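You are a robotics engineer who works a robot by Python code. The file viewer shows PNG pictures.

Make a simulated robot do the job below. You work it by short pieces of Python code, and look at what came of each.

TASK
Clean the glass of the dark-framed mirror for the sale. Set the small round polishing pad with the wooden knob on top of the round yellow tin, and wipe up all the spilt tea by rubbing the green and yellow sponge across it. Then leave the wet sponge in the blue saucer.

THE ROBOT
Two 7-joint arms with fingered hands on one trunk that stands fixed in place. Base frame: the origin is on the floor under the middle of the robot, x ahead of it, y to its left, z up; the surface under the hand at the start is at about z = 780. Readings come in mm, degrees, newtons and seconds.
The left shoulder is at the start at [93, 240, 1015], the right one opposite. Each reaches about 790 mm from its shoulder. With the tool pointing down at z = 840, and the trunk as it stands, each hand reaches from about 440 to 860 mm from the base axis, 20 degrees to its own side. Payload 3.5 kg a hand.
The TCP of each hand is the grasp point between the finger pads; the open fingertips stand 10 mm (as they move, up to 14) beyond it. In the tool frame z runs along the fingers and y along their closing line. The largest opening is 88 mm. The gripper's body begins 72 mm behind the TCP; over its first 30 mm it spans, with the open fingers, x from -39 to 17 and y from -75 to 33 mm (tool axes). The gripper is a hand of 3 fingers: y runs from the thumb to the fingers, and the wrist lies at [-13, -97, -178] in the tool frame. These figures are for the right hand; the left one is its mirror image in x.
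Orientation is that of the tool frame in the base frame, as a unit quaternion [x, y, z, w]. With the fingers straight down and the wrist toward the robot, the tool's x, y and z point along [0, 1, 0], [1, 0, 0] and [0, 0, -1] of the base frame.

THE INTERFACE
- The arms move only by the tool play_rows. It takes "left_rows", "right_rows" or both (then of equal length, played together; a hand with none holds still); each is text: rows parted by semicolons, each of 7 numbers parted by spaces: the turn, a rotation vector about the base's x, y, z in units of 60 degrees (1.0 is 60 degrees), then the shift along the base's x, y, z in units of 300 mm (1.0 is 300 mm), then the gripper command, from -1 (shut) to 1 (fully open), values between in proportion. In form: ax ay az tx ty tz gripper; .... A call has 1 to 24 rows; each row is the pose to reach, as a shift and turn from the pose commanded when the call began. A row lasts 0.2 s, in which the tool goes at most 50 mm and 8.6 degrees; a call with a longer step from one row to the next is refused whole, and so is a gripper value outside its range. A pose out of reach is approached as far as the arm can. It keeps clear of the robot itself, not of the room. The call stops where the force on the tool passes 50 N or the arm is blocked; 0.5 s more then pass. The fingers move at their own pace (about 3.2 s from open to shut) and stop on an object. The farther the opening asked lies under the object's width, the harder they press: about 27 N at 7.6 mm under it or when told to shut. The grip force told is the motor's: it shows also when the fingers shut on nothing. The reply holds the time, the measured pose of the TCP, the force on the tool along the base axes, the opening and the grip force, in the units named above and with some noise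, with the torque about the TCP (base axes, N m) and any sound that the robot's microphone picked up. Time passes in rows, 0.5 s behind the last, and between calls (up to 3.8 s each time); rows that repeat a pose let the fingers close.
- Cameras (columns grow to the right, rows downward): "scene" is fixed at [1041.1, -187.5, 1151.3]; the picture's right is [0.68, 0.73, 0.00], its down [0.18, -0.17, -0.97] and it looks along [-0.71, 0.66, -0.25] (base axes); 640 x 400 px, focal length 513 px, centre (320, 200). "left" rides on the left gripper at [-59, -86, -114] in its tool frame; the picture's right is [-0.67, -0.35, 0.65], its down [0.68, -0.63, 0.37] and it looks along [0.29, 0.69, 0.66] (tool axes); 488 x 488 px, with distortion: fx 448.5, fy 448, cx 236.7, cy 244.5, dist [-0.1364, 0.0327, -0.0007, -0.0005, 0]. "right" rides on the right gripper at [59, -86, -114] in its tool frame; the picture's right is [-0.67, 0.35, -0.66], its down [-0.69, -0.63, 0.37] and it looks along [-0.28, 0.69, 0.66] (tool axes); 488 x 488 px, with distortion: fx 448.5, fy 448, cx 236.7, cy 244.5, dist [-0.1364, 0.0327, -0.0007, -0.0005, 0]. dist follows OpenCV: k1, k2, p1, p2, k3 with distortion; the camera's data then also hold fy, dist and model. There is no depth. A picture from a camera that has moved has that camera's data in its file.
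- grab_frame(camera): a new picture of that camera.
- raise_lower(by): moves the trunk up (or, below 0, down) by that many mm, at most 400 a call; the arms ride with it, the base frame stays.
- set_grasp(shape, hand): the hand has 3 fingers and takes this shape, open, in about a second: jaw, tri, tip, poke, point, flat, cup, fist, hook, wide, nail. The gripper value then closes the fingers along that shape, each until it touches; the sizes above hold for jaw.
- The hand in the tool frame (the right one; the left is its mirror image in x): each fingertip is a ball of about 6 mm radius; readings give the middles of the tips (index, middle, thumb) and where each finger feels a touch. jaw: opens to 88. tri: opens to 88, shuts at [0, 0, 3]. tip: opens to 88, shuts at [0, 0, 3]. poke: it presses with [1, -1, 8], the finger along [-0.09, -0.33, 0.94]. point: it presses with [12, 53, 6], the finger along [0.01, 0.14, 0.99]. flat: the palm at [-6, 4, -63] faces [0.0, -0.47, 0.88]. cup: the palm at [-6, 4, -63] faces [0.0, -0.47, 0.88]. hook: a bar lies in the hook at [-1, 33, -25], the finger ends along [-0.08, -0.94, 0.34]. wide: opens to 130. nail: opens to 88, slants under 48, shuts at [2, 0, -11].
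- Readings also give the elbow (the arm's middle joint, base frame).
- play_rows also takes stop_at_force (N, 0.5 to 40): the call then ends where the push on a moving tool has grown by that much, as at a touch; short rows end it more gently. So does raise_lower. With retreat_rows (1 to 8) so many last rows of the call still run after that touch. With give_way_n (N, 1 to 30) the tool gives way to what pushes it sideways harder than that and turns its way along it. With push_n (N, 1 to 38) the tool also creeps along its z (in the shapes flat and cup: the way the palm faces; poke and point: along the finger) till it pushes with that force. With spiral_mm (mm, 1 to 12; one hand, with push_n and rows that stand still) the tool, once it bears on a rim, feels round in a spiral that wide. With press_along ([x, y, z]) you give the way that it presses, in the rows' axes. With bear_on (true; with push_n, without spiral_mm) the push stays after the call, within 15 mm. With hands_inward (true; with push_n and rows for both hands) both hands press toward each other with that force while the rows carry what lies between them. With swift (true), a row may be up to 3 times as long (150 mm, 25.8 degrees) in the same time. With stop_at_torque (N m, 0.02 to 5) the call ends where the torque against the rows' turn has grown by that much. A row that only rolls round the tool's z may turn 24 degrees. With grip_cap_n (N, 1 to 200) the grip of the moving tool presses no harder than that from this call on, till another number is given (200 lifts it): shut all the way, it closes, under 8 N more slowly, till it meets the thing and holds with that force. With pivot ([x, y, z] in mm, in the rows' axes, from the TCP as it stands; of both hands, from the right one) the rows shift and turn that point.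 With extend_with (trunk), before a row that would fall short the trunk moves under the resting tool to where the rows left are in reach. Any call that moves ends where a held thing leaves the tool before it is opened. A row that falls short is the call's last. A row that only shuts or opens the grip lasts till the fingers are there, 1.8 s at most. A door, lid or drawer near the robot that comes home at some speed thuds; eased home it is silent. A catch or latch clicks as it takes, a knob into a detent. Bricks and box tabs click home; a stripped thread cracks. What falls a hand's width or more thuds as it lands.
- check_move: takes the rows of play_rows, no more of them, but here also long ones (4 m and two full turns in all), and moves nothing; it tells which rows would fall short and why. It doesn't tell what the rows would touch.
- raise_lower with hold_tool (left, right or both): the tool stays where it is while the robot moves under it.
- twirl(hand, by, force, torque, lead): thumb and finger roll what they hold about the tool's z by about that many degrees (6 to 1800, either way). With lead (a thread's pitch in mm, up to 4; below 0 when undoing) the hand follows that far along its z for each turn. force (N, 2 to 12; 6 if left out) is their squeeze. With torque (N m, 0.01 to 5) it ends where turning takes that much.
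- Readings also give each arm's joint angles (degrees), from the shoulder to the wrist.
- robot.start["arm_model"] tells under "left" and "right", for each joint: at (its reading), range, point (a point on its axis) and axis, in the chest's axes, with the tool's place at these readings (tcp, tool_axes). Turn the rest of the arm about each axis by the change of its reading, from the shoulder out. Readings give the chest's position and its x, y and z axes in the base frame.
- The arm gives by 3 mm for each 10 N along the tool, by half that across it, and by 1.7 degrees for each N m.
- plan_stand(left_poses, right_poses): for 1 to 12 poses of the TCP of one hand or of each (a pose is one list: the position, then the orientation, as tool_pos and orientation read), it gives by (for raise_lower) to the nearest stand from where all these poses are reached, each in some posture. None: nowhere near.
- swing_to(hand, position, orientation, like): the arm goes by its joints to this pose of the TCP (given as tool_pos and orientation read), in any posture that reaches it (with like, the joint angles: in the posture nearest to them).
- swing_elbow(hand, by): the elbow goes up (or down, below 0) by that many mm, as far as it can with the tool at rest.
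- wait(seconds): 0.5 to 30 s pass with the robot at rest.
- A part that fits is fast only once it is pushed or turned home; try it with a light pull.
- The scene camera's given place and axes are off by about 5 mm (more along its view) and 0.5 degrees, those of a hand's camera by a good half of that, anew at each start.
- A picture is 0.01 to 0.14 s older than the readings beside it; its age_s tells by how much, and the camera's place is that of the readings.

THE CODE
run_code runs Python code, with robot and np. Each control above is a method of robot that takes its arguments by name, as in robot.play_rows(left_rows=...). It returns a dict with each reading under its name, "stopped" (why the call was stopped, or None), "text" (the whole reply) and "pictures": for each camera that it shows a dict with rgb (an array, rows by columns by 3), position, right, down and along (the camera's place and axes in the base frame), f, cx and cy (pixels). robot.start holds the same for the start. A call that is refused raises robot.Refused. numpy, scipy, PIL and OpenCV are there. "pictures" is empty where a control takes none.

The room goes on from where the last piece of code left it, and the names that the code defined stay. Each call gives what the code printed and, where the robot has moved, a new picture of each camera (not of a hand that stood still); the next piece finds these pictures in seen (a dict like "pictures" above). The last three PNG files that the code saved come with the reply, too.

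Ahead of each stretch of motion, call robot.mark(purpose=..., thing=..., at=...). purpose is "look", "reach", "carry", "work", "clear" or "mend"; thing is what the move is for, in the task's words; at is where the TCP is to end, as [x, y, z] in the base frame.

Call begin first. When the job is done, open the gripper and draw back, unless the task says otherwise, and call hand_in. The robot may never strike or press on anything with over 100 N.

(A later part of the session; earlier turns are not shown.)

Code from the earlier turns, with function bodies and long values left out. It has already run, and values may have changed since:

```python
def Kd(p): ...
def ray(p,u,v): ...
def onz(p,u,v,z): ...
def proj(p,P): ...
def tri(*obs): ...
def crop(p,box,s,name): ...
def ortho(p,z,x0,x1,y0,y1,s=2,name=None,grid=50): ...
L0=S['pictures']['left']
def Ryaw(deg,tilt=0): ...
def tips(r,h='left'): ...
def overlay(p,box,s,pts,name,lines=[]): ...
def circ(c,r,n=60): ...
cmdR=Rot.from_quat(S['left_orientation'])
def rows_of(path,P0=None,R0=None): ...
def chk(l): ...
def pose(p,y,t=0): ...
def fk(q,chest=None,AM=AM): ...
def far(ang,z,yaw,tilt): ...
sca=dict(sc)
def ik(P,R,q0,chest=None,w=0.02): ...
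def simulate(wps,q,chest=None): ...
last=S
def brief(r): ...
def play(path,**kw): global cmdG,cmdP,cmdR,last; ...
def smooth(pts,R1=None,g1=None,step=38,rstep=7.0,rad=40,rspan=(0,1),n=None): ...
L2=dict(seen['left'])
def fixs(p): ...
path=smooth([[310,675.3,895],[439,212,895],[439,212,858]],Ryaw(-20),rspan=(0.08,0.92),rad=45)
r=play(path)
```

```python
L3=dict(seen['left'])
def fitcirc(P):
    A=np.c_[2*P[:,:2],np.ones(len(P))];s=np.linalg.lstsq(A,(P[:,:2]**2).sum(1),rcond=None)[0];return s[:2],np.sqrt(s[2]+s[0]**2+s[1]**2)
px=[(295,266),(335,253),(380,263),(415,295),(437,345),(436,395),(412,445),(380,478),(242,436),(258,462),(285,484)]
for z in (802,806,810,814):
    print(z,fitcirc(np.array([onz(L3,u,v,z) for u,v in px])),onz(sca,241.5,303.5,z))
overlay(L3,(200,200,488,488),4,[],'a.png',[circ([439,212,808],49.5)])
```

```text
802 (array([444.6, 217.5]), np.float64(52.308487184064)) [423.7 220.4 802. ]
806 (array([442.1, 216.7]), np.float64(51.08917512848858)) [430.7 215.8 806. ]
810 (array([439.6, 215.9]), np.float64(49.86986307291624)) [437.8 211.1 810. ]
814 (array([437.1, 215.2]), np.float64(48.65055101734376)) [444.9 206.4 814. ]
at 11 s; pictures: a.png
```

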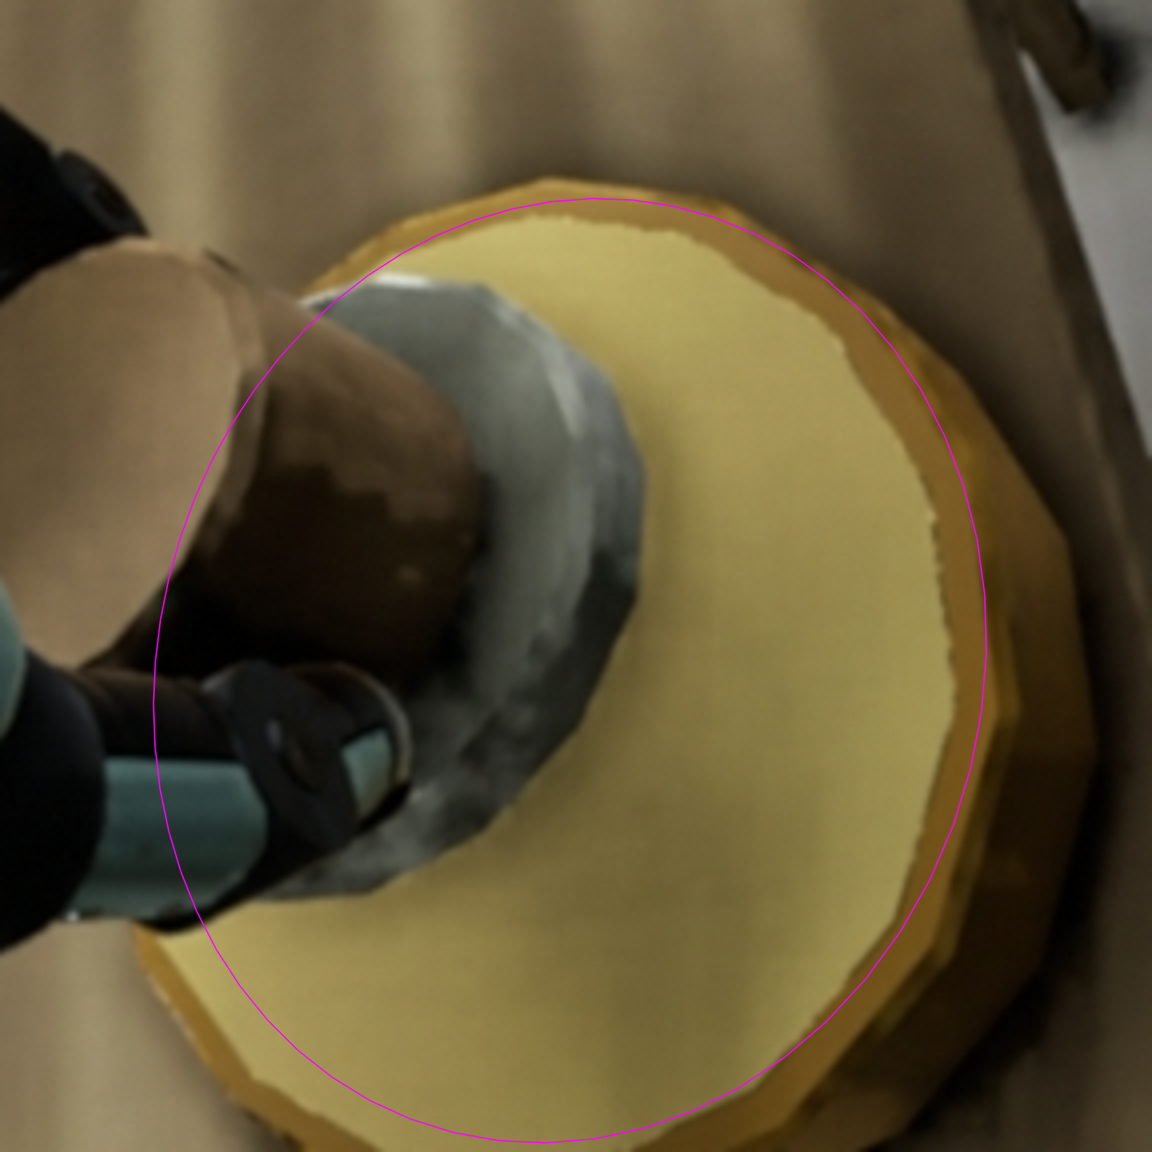

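```python
cmdP=np.array(last['left_tool_pos'])
path=[(cmdP+(np.array([439,213,834])-cmdP)*k/7,cmdR,-1) for k in range(1,8)]
r=play(path,stop_at_force=2.5)
```

```text
t 13.7 stopped stopped in row 7 (left hand): the force on the tool changed by as much as was asked; the commanded pose now lies on the row's line, as far along as the tool got 
 pos [439.4, 212.1, 834.8] F [-0.3, 0.3, 0.3] T [0.03, 0.02, -0.01] gap 30.5 grip 10.9 
 q [-18.2, 134.7, 27.5, 140.1, 64.1, -38.6, 92.9] elbow [223.1, 446.9, 1189.7] chest [65.6, 2.3, 1022.2]
   left_touch : [[-4.4, 16.8, 2.8], [8.3, 16.8, 3.2], [0.2, -18.3, 2.1]]
   left joints allow a turn about the tool's z of : [20.0, -60.0]
   stopped in row 7 (left hand) : the force on the tool changed by as much as was asked; the commanded pose now lies on the row's line, as far along as the tool got
at 14 s; pictures: scene, left
```

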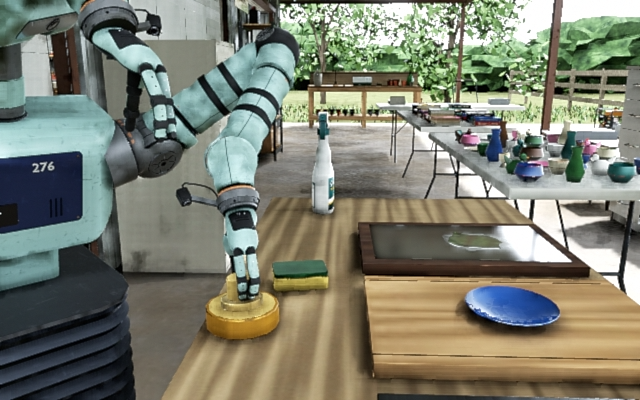

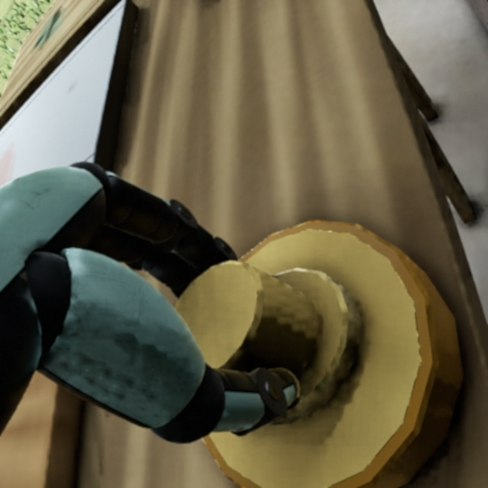

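```python
L4=dict(seen['left'])
crop(seen['scene'],(195,250,340,345),10,'a.png')
crop(L4,(170,200,488,488),4,'b.png')
cs=[(265+118/16-.5,250+197/16-.5),(265+930/16-.5,250+153/16-.5),(265+1010/16-.5,250+345/16-.5),(265+160/16-.5,250+405/16-.5)]
for z in (803,806,809):
    C=np.array([onz(sca,u,v,z) for u,v in cs]);print(z,C[:,:2].tolist().__repr__()[:0],C.mean(0),[ (round(np.linalg.norm(C[i]-C[j]),1),round(np.degrees(np.arctan2(*(C[j]-C[i])[1::-1])),1)) for i,j in((0,1),(3,2),(1,2),(0,3))])
    a,b=onz(L0,454,316,z),onz(L0,461,398,z);print('   L0',a,b,np.linalg.norm(a-b),np.degrees(np.arctan2(*(a-b)[1::-1])),'scene',C[2],C[1])
print(onz(sca,265+150/16-.5,250+660/16-.5,780),onz(sca,265+1010/16-.5,250+615/16-.5,780))
```

```text
803  [368.9 385.3 803. ] [(np.float64(96.5), np.float64(55.8)), (np.float64(95.3), np.float64(57.7)), (np.float64(61.0), np.float64(-34.7)), (np.float64(64.1), np.float64(-33.6))]
   L0 [440.  397.5 803. ] [385.3 434.7 803. ] 66.11449782380843 -34.24712474298905 scene [420.2 408.  803. ] [370.1 442.8 803. ]
806  [374.7 380.4 806. ] [(np.float64(95.7), np.float64(55.8)), (np.float64(94.5), np.float64(57.7)), (np.float64(60.5), np.float64(-34.7)), (np.float64(63.6), np.float64(-33.6))]
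   L0 [438.8 397.3 806. ] [384.6 434.2 806. ] 65.5864267549282 -34.247124742989094 scene [425.6 402.9 806. ] [375.9 437.3 806. ]
809  [380.5 375.4 809. ] [(np.float64(94.9), np.float64(55.8)), (np.float64(93.7), np.float64(57.7)), (np.float64(59.9), np.float64(-34.7)), (np.float64(63.0), np.float64(-33.6))]
   L0 [437.6 397.1 809. ] [383.8 433.7 809. ] 65.05835568604793 -34.24712474298911 scene [430.9 397.8 809. ] [381.7 431.9 809. ]
[381.  316.3 780. ] [436.  393.1 780. ]
at 14 s; pictures: a.png, b.png
```

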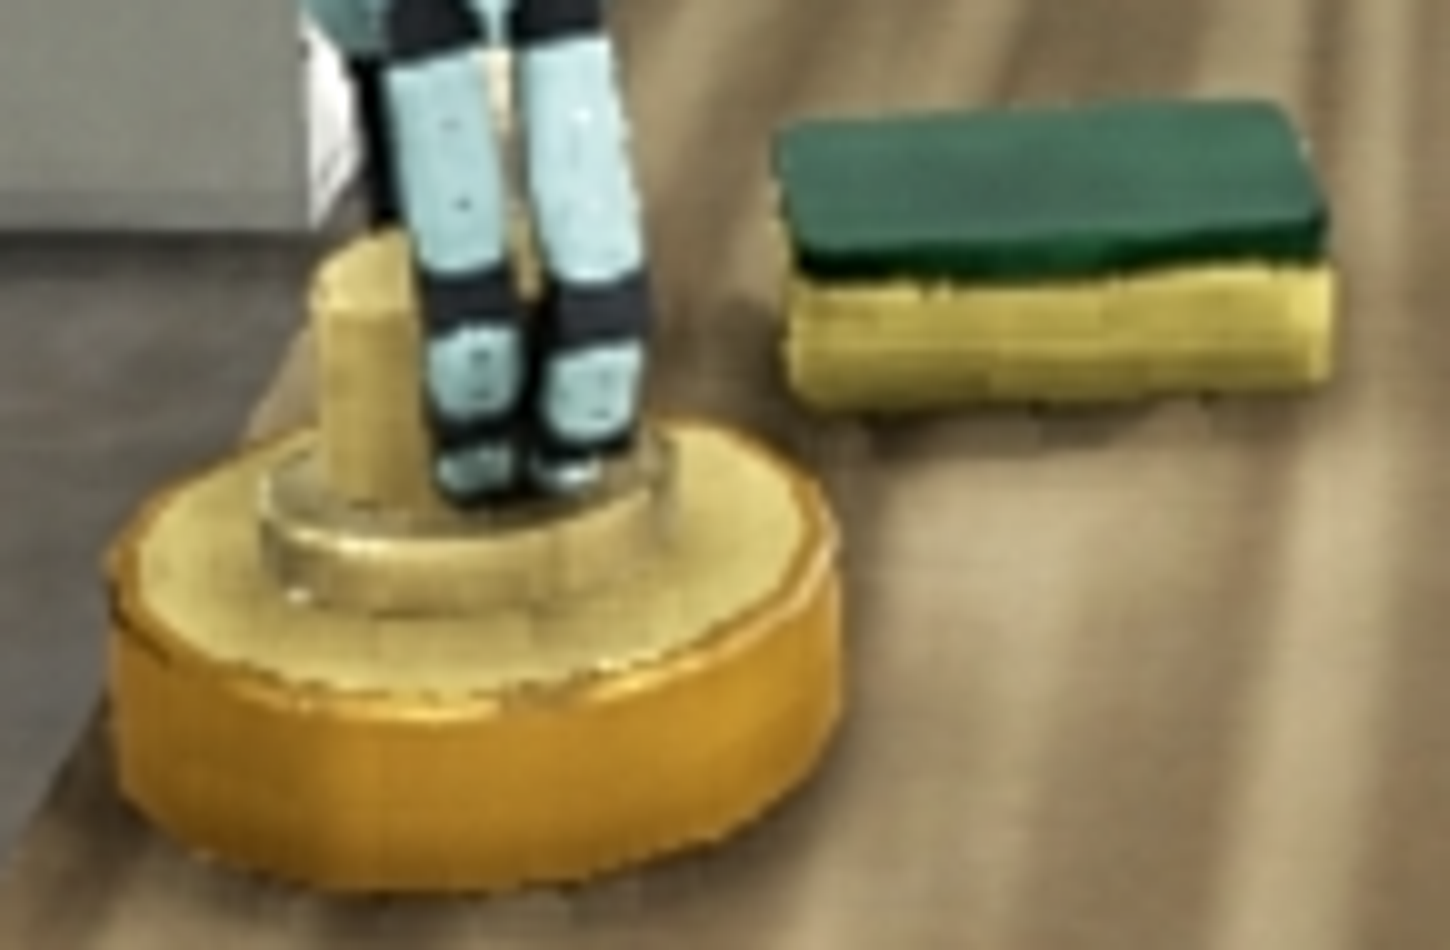

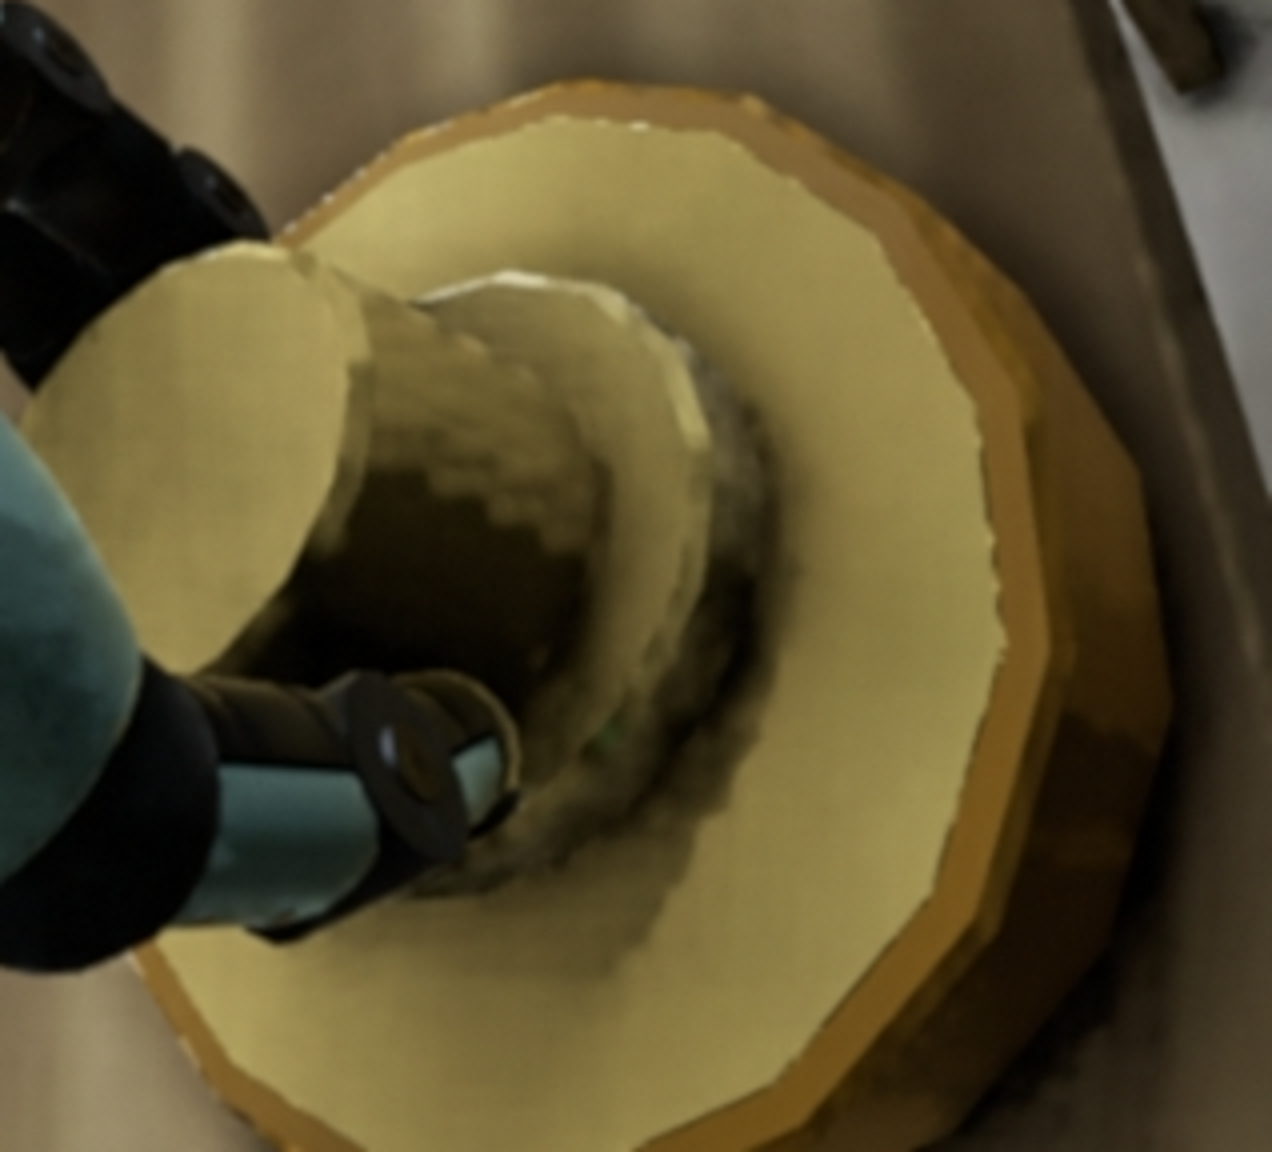

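```python
d=np.array([np.cos(np.radians(50)),np.sin(np.radians(50)),0]);o=np.array([93,240,816])
for t in (0,10):
  for D in (700,715,730,745,760,780,800):
    r=robot.check_move(left_rows=rows_of([([384,375,880],Ryaw(-34,t),-1),(o+d*550,Ryaw(50,t),-1),(o+d*D,Ryaw(50,t),-1)]))
    print(t,D,r['text'].split('\n')[0])
```

```text
0 700 every row is in reach
0 715 left hand would fall short: row 3 (row 3: the arm is stretched; short by 13.0 mm and 0.0 degrees; the last pose is in reach with the trunk moved by -50.0 mm; with extend_with the robot looks for a place from which the rows are in reach)
0 730 left hand would fall short: row 3 (row 3: the arm is stretched; short by 27.0 mm and 0.0 degrees; no clear posture reaches the last pose from here; with extend_with the robot looks for a place from which the rows are in reach)
0 745 left hand would fall short: row 3 (row 3: the arm is stretched; short by 42.0 mm and 0.0 degrees; no clear posture reaches the last pose from here; with extend_with the robot looks for a place from which the rows are in reach)
0 760 left hand would fall short: row 3 (row 3: the arm is stretched; short by 57.0 mm and 0.0 degrees; no clear posture reaches the last pose from here; with extend_with the robot looks for a place from which the rows are in reach)
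0 780 left hand would fall short: row 3 (row 3: the arm is stretched; short by 77.0 mm and 0.0 degrees; no clear posture reaches the last pose from here; with extend_with the robot looks for a place from which the rows are in reach)
0 800 left hand would fall short: row 3 (row 3: the arm is stretched; short by 97.0 mm and 0.0 degrees; no clear posture reaches the last pose from here; with extend_with the robot looks for a place from which the rows are in reach)
10 700 every row is in reach
10 715 every row is in reach
10 730 every row is in reach
10 745 left hand would fall short: row 3 (row 3: the arm is stretched; short by 14.0 mm and 0.0 degrees; the last pose is in reach with the trunk moved by -50.0 mm; with extend_with the robot looks for a place from which the rows are in reach)
10 760 left hand would fall short: row 3 (row 3: the arm is stretched; short by 29.0 mm and 0.0 degrees; no clear posture reaches the last pose from here; with extend_with the robot looks for a place from which the rows are in reach)
10 780 left hand would fall short: row 3 (row 3: the arm is stretched; short by 49.0 mm and 0.0 degrees; no clear posture reaches the last pose from here; with extend_with the robot looks for a place from which the rows are in reach)
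10 800 left hand would fall short: row 3 (row 3: the arm is stretched; short by 69.0 mm and 0.0 degrees; no clear posture reaches the last pose from here; with extend_with the robot looks for a place from which the rows are in reach)
at 14 s; pictures: scene
```

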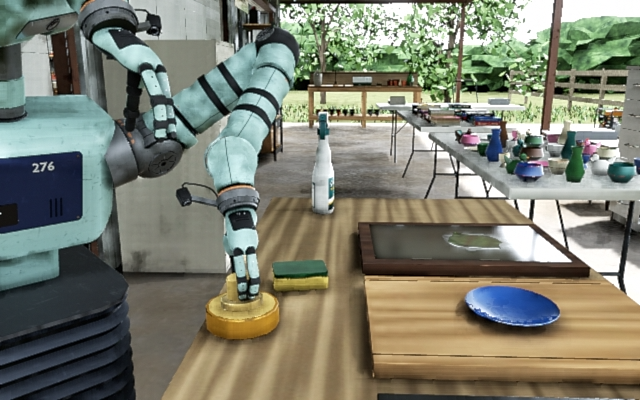

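```python
robot.mark(purpose='clear',thing='polishing pad on the round yellow tin',at=[439,212,835])
r=play([(cmdP,cmdR,0.55)])
if r['left_finger_gap']>55:
    robot.mark(purpose='reach',thing='green and yellow sponge',at=[384,375,850])
    r=play(smooth([[439,212,893],[384,375,893],[384,375,850]],Ryaw(-34,8),1.0,rspan=(0.15,0.95),rad=35,step=34))
```

```text
t 15.1 stopped None 
 pos [438.9, 212.2, 834.4] F [0.5, 0.5, 0.5] T [-0.01, 0.07, 0.0] gap 67.6 grip 0.0 
 q [-18.2, 134.6, 27.5, 140.2, 64.0, -38.7, 93.0] elbow [226.5, 449.9, 1191.2] chest [65.7, 2.3, 1022.2]
   left_mean force : [0.1, -0.03, 0.39]
   right_mean force : [-0.26, 0.31, 0.0]
   left joints allow a turn about the tool's z of : [20.0, -60.0]
t 17.4 stopped None 
 pos [384.0, 376.2, 848.7] F [0.0, -0.4, -0.1] T [0.0, 0.02, 0.02] gap 86.2 grip 0.1 
 q [-10.3, 58.7, 45.5, 133.5, 115.8, -88.4, 12.0] elbow [36.7, 510.1, 886.7] chest [64.3, 2.3, 1022.9]
   left joints allow a turn about the tool's z of : [80.0, -30.0]
at 17 s; pictures: scene, left
```

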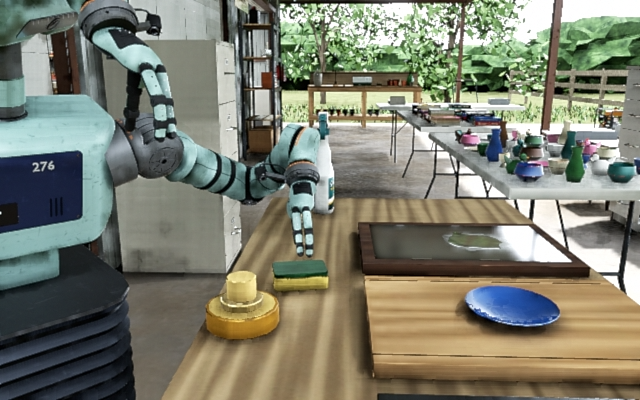

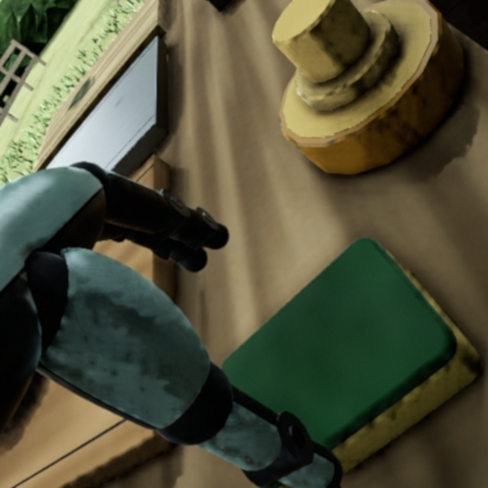

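```python
L5=dict(seen['left'])
print('corner near-robot/right',tri((sca,*cs[3]),(L5,367,232)))
print('corner near-robot/left',tri((sca,*cs[0]),(L5,457,344)))
def rect(c,l,w,a):
    u=np.array([np.cos(np.radians(a)),np.sin(np.radians(a)),0]);v=np.array([-u[1],u[0],0]);c=np.array(c,float)
    return np.array([c+u*l/2*i+v*w/2*j for i,j in((1,1),(1,-1),(-1,-1),(-1,1))])
overlay(L5,(200,200,488,488),4,tips(last),'a.png',[rect([384,375,808],95,64,56),rect([384,375,780],95,64,56)])
ortho(L5,808,300,470,290,460,6,'b.png',grid=10)
overlay(fixs(seen['scene']),(195,220,340,315),10,tips(last),'c.png',[rect([384,375,808],95,64,56),rect([384,375,780],95,64,56)])
print(tips(last))
simulate([([384,375,798],(-34,8)),([384,375,860],(-34,8)),([460,710,860],(50,8)),([460,710,818],(50,8)),([555,790,818],(50,8))],last['left_joint angles']);
```

```text
corner near-robot/right (array([385.3, 317.4, 811. ]), [1.8, 1.8])
corner near-robot/left (array([333.1, 353.1, 810.8]), [2.6, 2.6])
[[422.1 344.9 853.2]
 [431.1 356.7 851.5]
 [343.6 403.6 841.1]]
[384. 375. 798.] (-34, 8) q [ -9.   50.9  37.8 131.9 107.6 -86.8   5.4] err 0.0 elbow [ 28.6 485.5 848.1]
[384. 375. 860.] (-34, 8) q [ -9.7  60.3  46.2 132.8 117.1 -88.5  13.1] err 0.0 elbow [ 42.3 512.6 891.6]
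[460. 710. 860.] (50, 8) q [  5.8  72.5  36.4  85.3  69.3 -87.3  60. ] err 0.0 elbow [117.2 531.9 930.4]
[460. 710. 818.] (50, 8) q [  5.7  68.5  33.4  85.   64.1 -82.   58.8] err 0.0 elbow [112.9 525.6 909.6]
[555. 790. 818.] (50, 8) q [ 57.4  70.6   8.4  26.3  53.7 -60.8  23.7] err 0.0 elbow [275.8 492.2 968.3]
at 17 s; pictures: a.png, b.png, c.png
```

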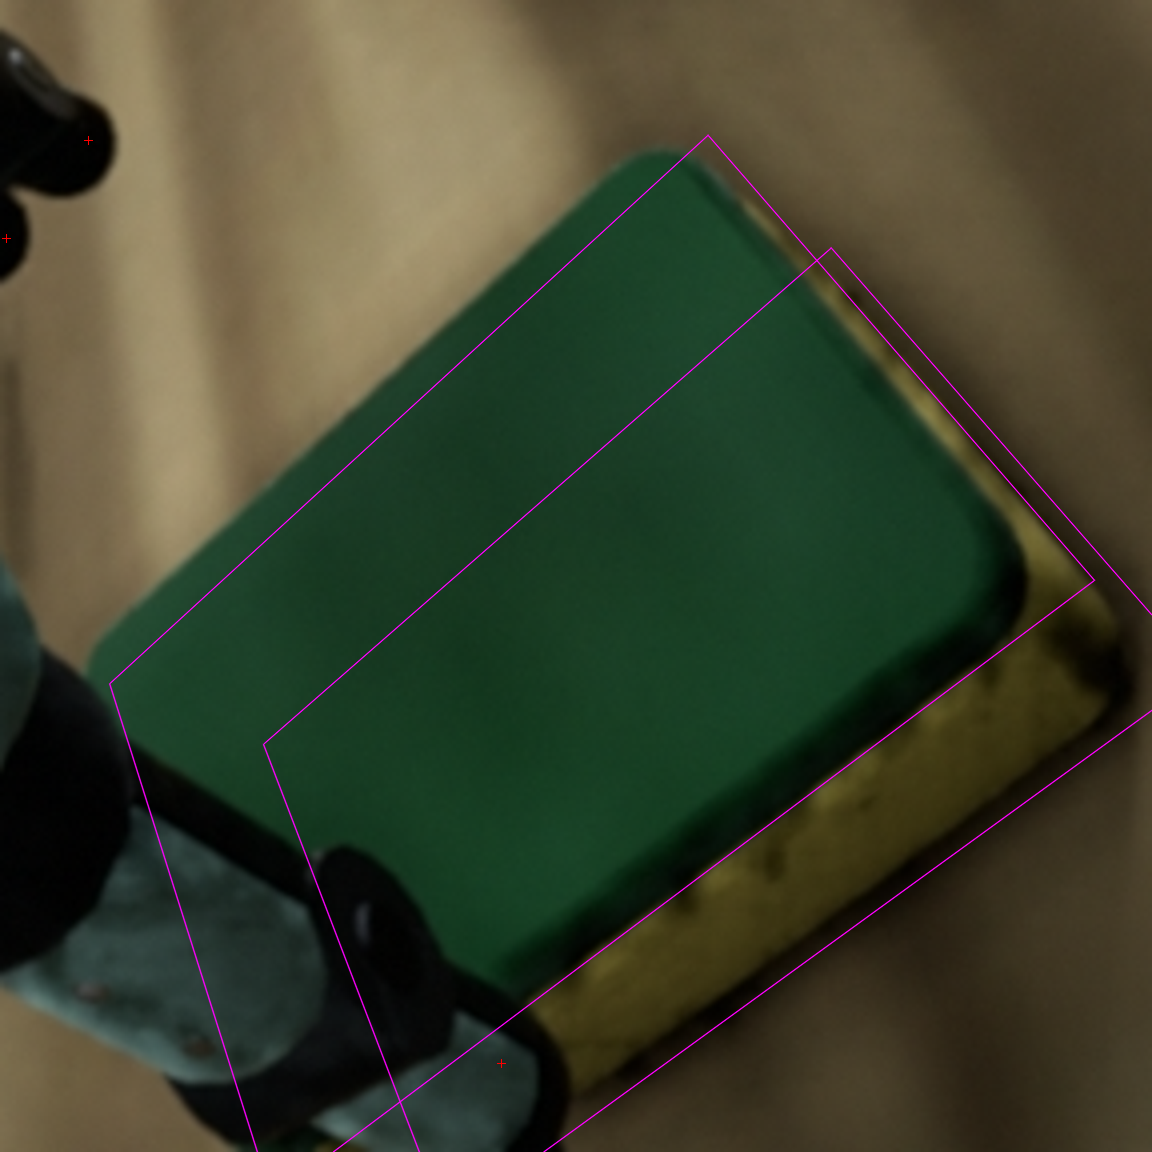

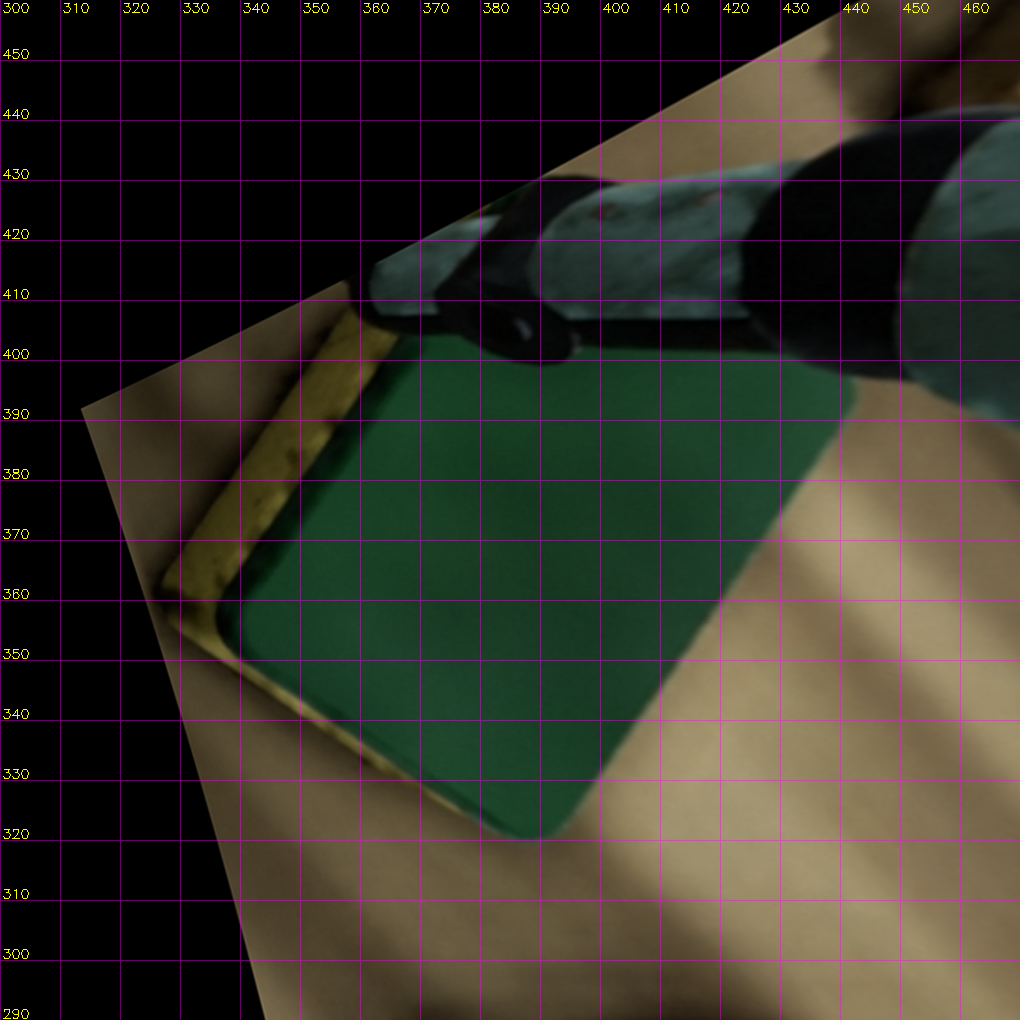

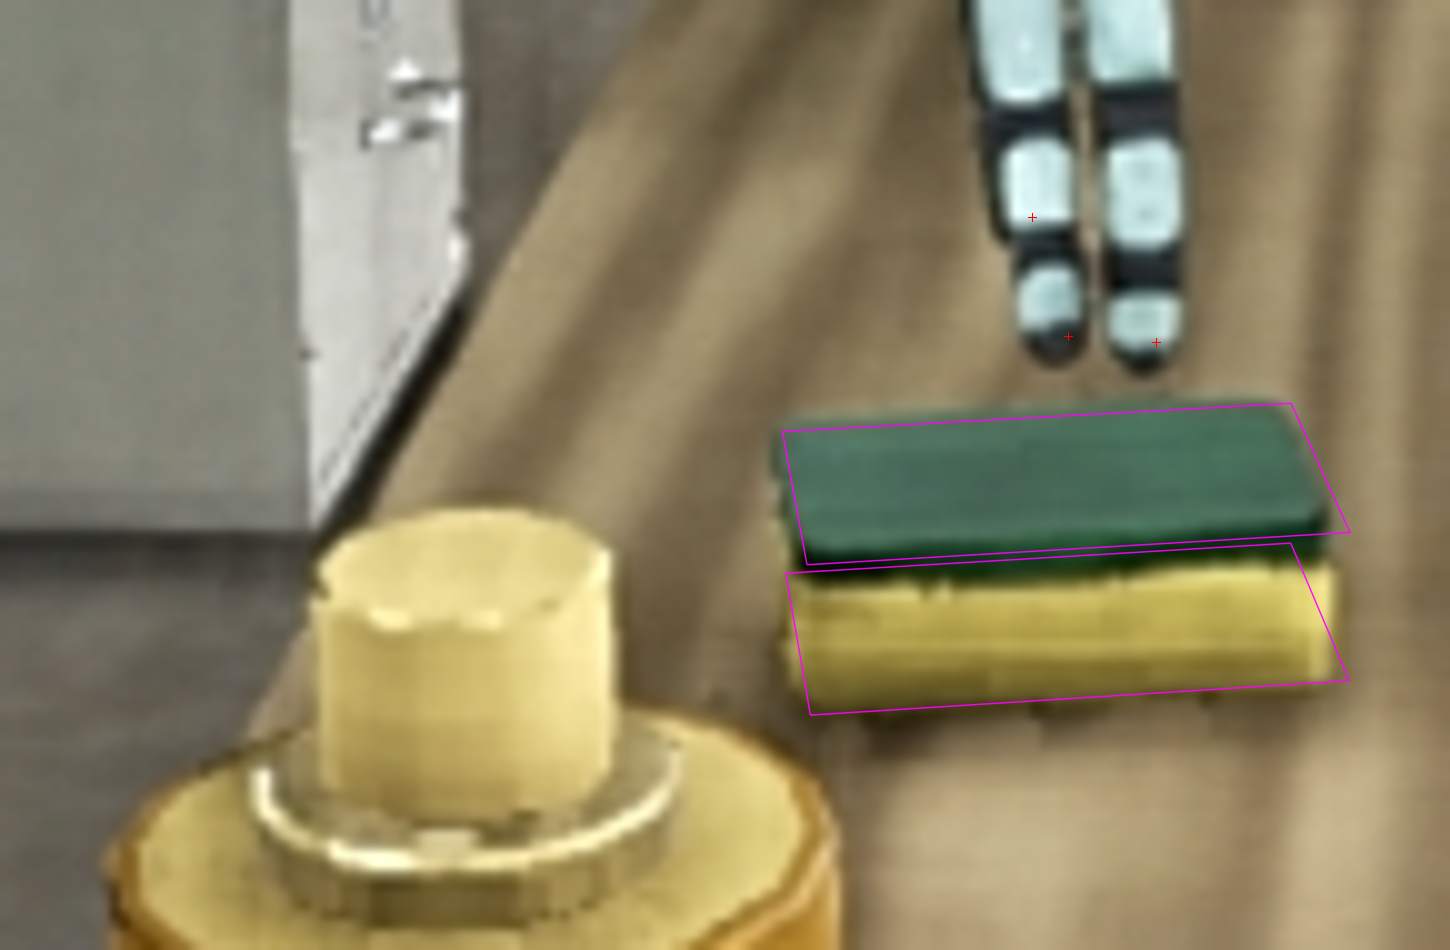

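```python
q=simulate([([439,212,880],-20),([420,265,893],(-23,2)),([395,345,890],(-30,6)),([384,375,850],(-34,8))],[-18.2, 134.6, 27.5, 140.2, 64.0, -38.7, 93.0])
print(onz(sca,272,198,780),onz(sca,162,399,780),onz(sca,222,288,780))
crop(seen['scene'],(160,100,350,260),7,'a.png')
```

```text
[439. 212. 880.] -20 q [ -4.4 133.5  22.9 139.3  83.3 -39.   78.6] err 0.0 elbow [ 198.9  452.  1202.9]
[420. 265. 893.] (-23, 2) q [  4.3  97.8  25.2 141.6  99.4 -69.5  57.9] err 0.0 elbow [ 145.4  536.6 1054.2]
[395. 345. 890.] (-30, 6) q [ -9.   71.3  45.9 136.4 114.2 -84.4  27.7] err 0.0 elbow [ 68.3 532.8 939.2]
[384. 375. 850.] (-34, 8) q [-11.   60.   44.8 132.8 115.3 -86.   11.1] err 0.0 elbow [ 37.1 511.4 891.4]
[-153.4  725.4  780. ] [532.7  33.3 780. ] [309.7 256.4 780. ]
at 17 s; pictures: a.png
```

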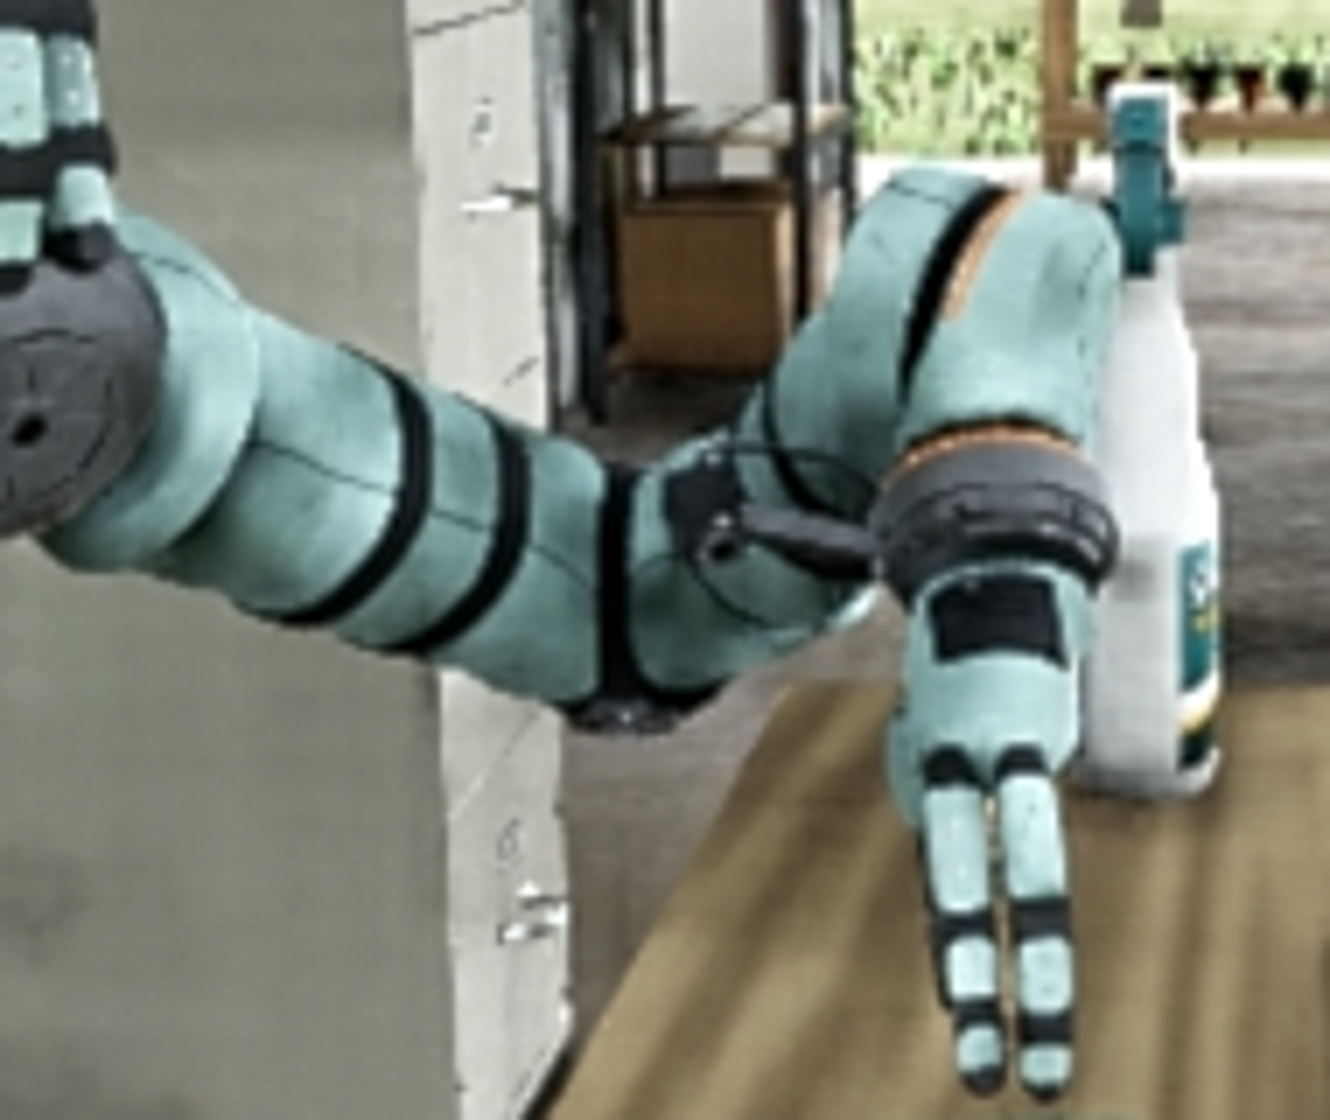

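```python
robot.mark(purpose='reach',thing='green and yellow sponge',at=[387.5,373,799])
cmdP=np.array(last['left_tool_pos'])
path=smooth([[387.5,373,825],[387.5,373,798.5]],step=16,rad=10)
path+=[(path[-1][0],path[-1][1],1),(path[-1][0],path[-1][1],-1)]
r=play(path,grip_cap_n=14)
print(tips(r))
```

```text
t 22.7 stopped None 
 pos [386.8, 372.5, 798.7] F [0.5, 0.8, 0.5] T [-0.01, 0.01, -0.01] gap 24.1 grip 14.2 
 q [-8.9, 51.6, 37.7, 132.7, 107.3, -86.8, 6.7] elbow [31.6, 486.5, 852.5] chest [64.6, 2.2, 1022.4]
   left_mean force : [0.16, -0.1, 0.22]
   right_mean force : [-0.01, -0.09, 0.14]
   left joints allow a turn about the tool's z of : [240.0, -30.0]
[[390.2 363.8 797.9]
 [401.9 375.  796.4]
 [363.9 387.3 792.8]]
at 23 s; pictures: scene, left
```

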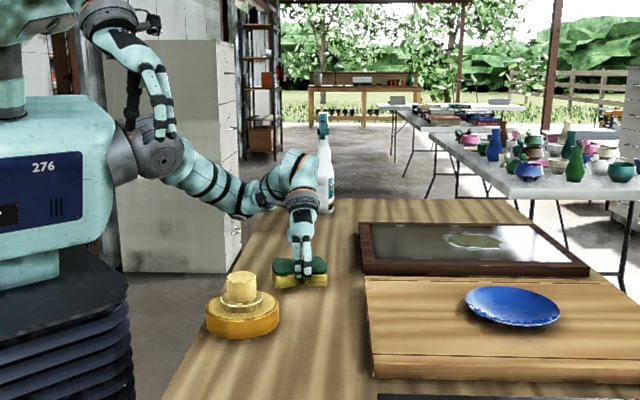

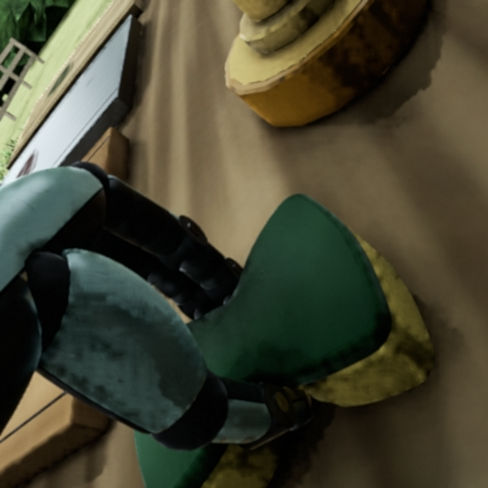

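```python
robot.mark(purpose='carry',thing='green and yellow sponge to the spilt tea',at=[387.5,373,850])
P=cmdP.copy()
path=[(P,cmdR,-0.04)]+[(P+[0,0,dz],cmdR,-0.04) for dz in (5,17,34,47,52)]
r=play(path)
print(r['text'])
crop(seen['scene'],(250,200,350,300),10,'a.png')
```

```text
t 25.4 stopped None 
 pos [387.7, 371.7, 851.7] F [0.3, 0.0, -0.3] T [0.05, -0.01, -0.04] gap 42.4 grip 0.7 
 q [-9.9, 59.7, 44.9, 133.7, 115.2, -87.1, 12.9] elbow [43.7, 510.1, 890.9] chest [64.6, 2.2, 1022.4]
   left joints allow a turn about the tool's z of : [80.0, -30.0]
clock: 25.4
left_tool_pos: [387.7, 371.7, 851.7]
left_orientation: [0.881, 0.469, 0.033, 0.062]
left_contact_force: [0.3, 0.0, -0.3]
left_torque: [0.05, -0.01, -0.04]
left_finger_gap: 42.4
left_gripper_force: 0.7
left_shape: jaw
left_fingertips: [[-4.9, 28.1, 4.3], [9.9, 29.1, 3.1], [0.4, -27.5, 2.6]]
left_joint angles: [-9.9, 59.7, 44.9, 133.7, 115.2, -87.1, 12.9]
left_elbow: [43.7, 510.1, 890.9]
right_tool_pos: [461.0, 76.0, 1084.6]
right_orientation: [0.707, 0.707, -0.001, 0.0]
right_contact_force: [0.1, -0.3, -0.9]
right_torque: [-0.02, -0.02, 0.01]
right_finger_gap: 87.6
right_gripper_force: 0.1
right_shape: jaw
right_fingertips: [[4.8, 49.4, 2.4], [-8.7, 50.4, 3.4], [-1.0, -49.4, 0.7]]
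right_joint angles: [154.9, 37.1, -89.3, 95.3, -109.8, 100.4, -121.2]
right_elbow: [321.6, -224.7, 1270.9]
left joints allow a turn about the tool's z of: [80.0, -30.0]
trunk travel left (down, up): [-111.0, 343.0]
chest position: [64.6, 2.2, 1022.4]
chest axes: [[0.9518, -0.0005, -0.3067], [0.0, 1.0, -0.0018], [0.3067, 0.0017, 0.9518]]
at 25 s; pictures: scene, left, a.png
```

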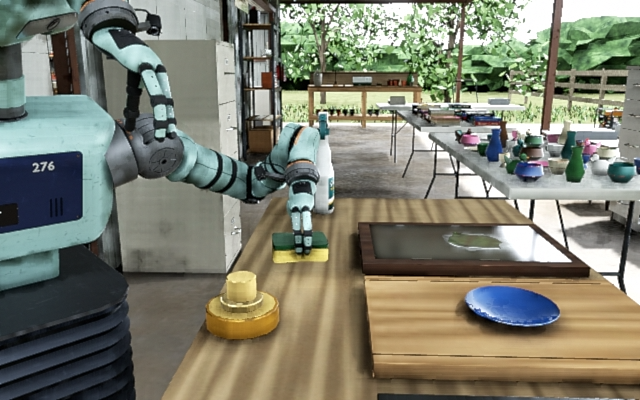

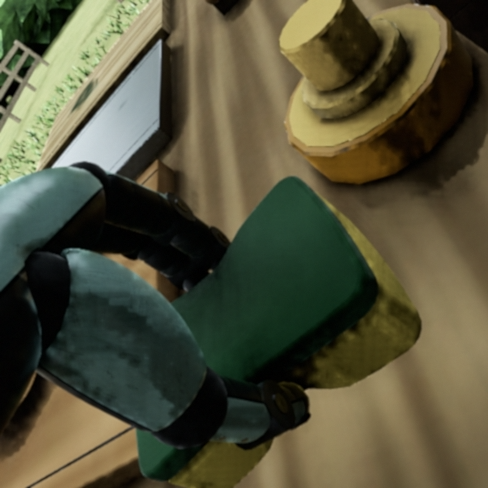

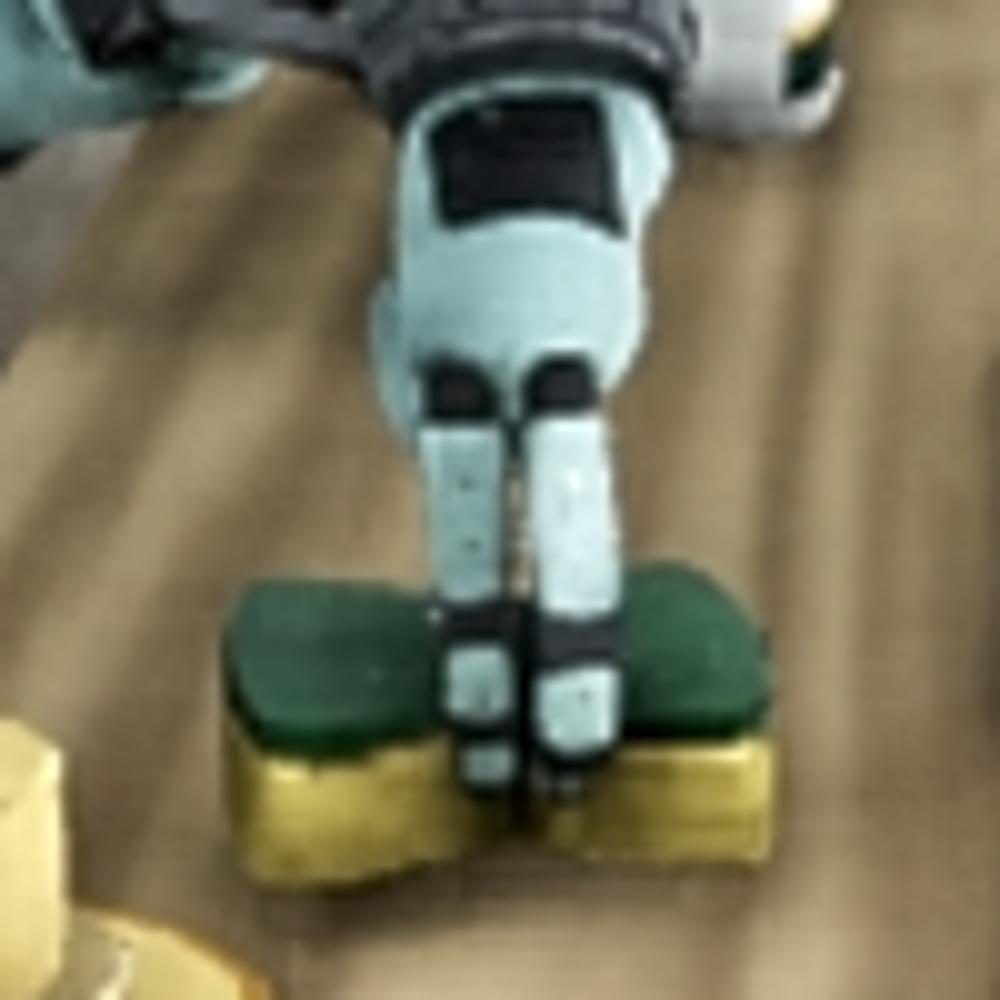

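```python
L6=dict(seen['left']);S6=fixs(seen['scene'])
P=np.array(last['left_tool_pos'])
overlay(S6,(255,200,345,280),12,tips(last),'a.png',[rect(P+[0,0,11],95,60,56),rect(P+[0,0,-18.5],95,60,56)])
overlay(L6,(100,140,448,488),3,tips(last),'b.png',[rect(P+[2,2,11],95,60,56),rect(P+[2,2,-18.5],95,60,56)])
```

```text
at 25 s; pictures: a.png, b.png
```

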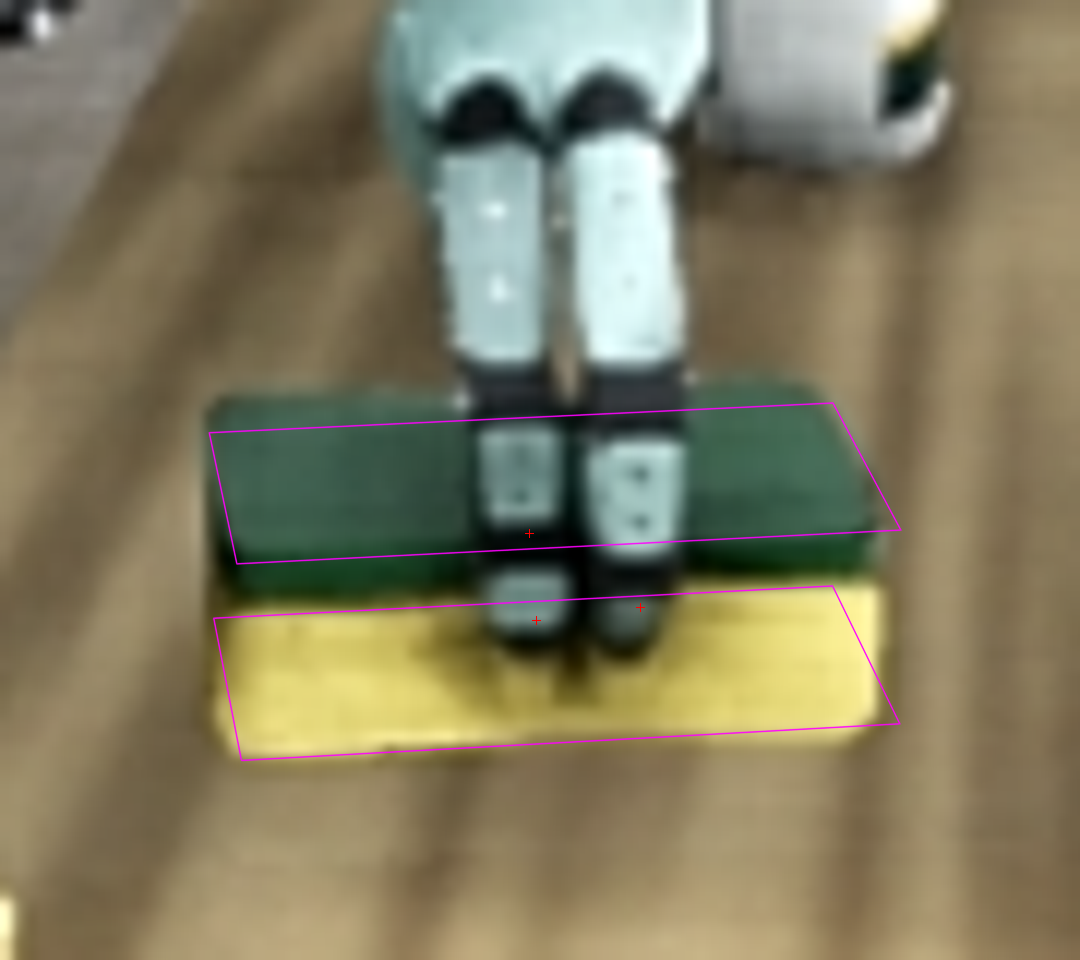

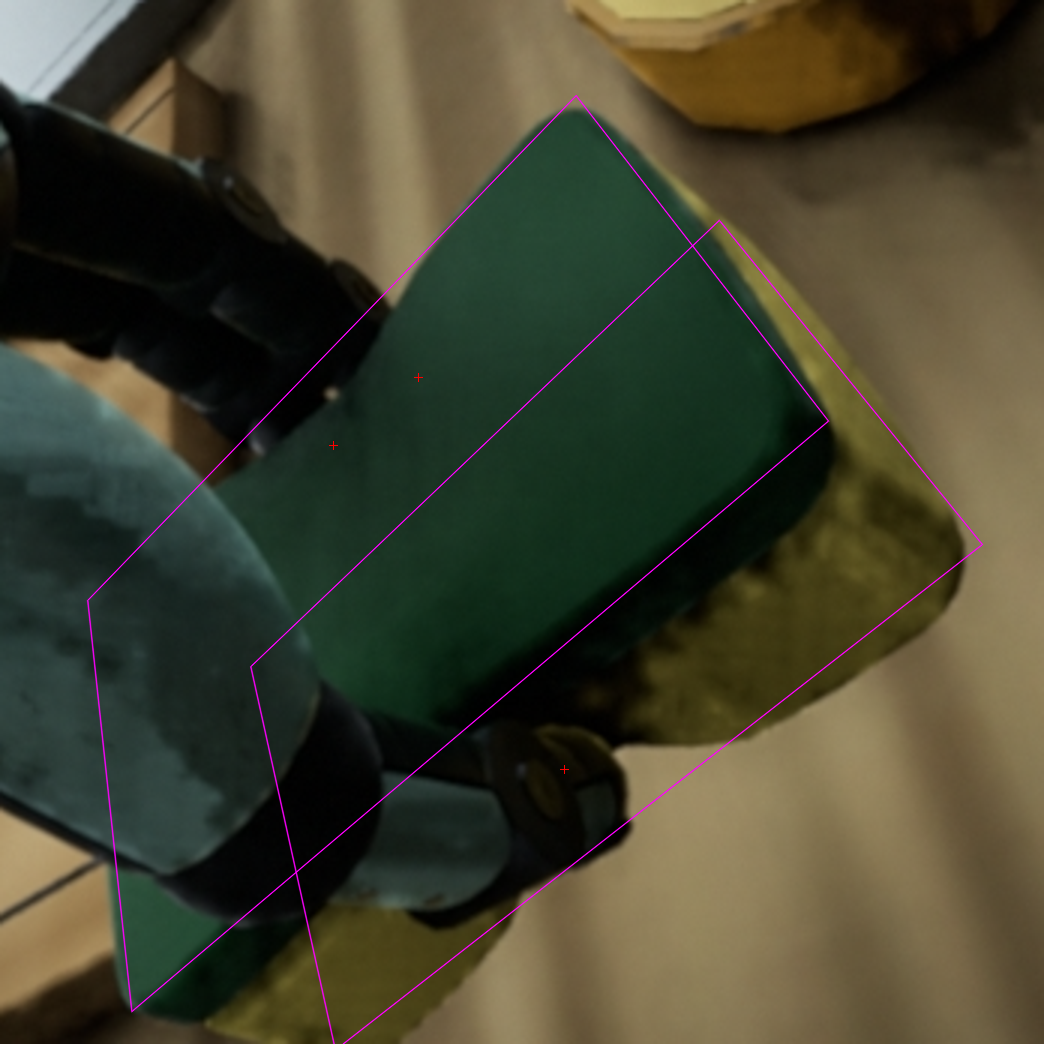

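```python
U=np.array([1,1,0])/np.sqrt(2);V=np.array([-1,1,0])/np.sqrt(2)
def W(u,v,z): return np.array([507,760,z])+U*u+V*v
tgt=W(48,-52,895)
robot.mark(purpose='carry',thing='green and yellow sponge to the spilt tea',at=[float(x) for x in W(60,-52,820)])
path=smooth([[420,440,895],tgt],Ryaw(45,8),-0.16,rad=60)
c=robot.check_move(left_rows=rows_of(path));print(len(path),c['text'])
if 'every row' in c['text']:
    r=play(path)
```

```text
16 every row is in reach
left fingertips at the last pose, as now bent (base frame): [[600.0, 773.0, 896.0], [591.0, 784.0, 896.0], [558.0, 737.0, 889.0]]
t 29.8 stopped None 
 pos [576.5, 758.4, 896.2] F [-0.4, -0.5, 0.0] T [-0.02, 0.0, 0.01] gap 38.2 grip 4.1 
 q [57.3, 78.7, -3.4, 40.7, 69.5, -72.9, 33.7] elbow [257.1, 507.7, 999.5] chest [65.9, 3.0, 1022.2]
   left joints allow a turn about the tool's z of : [20.0, -40.0]
at 30 s; pictures: scene, left
```

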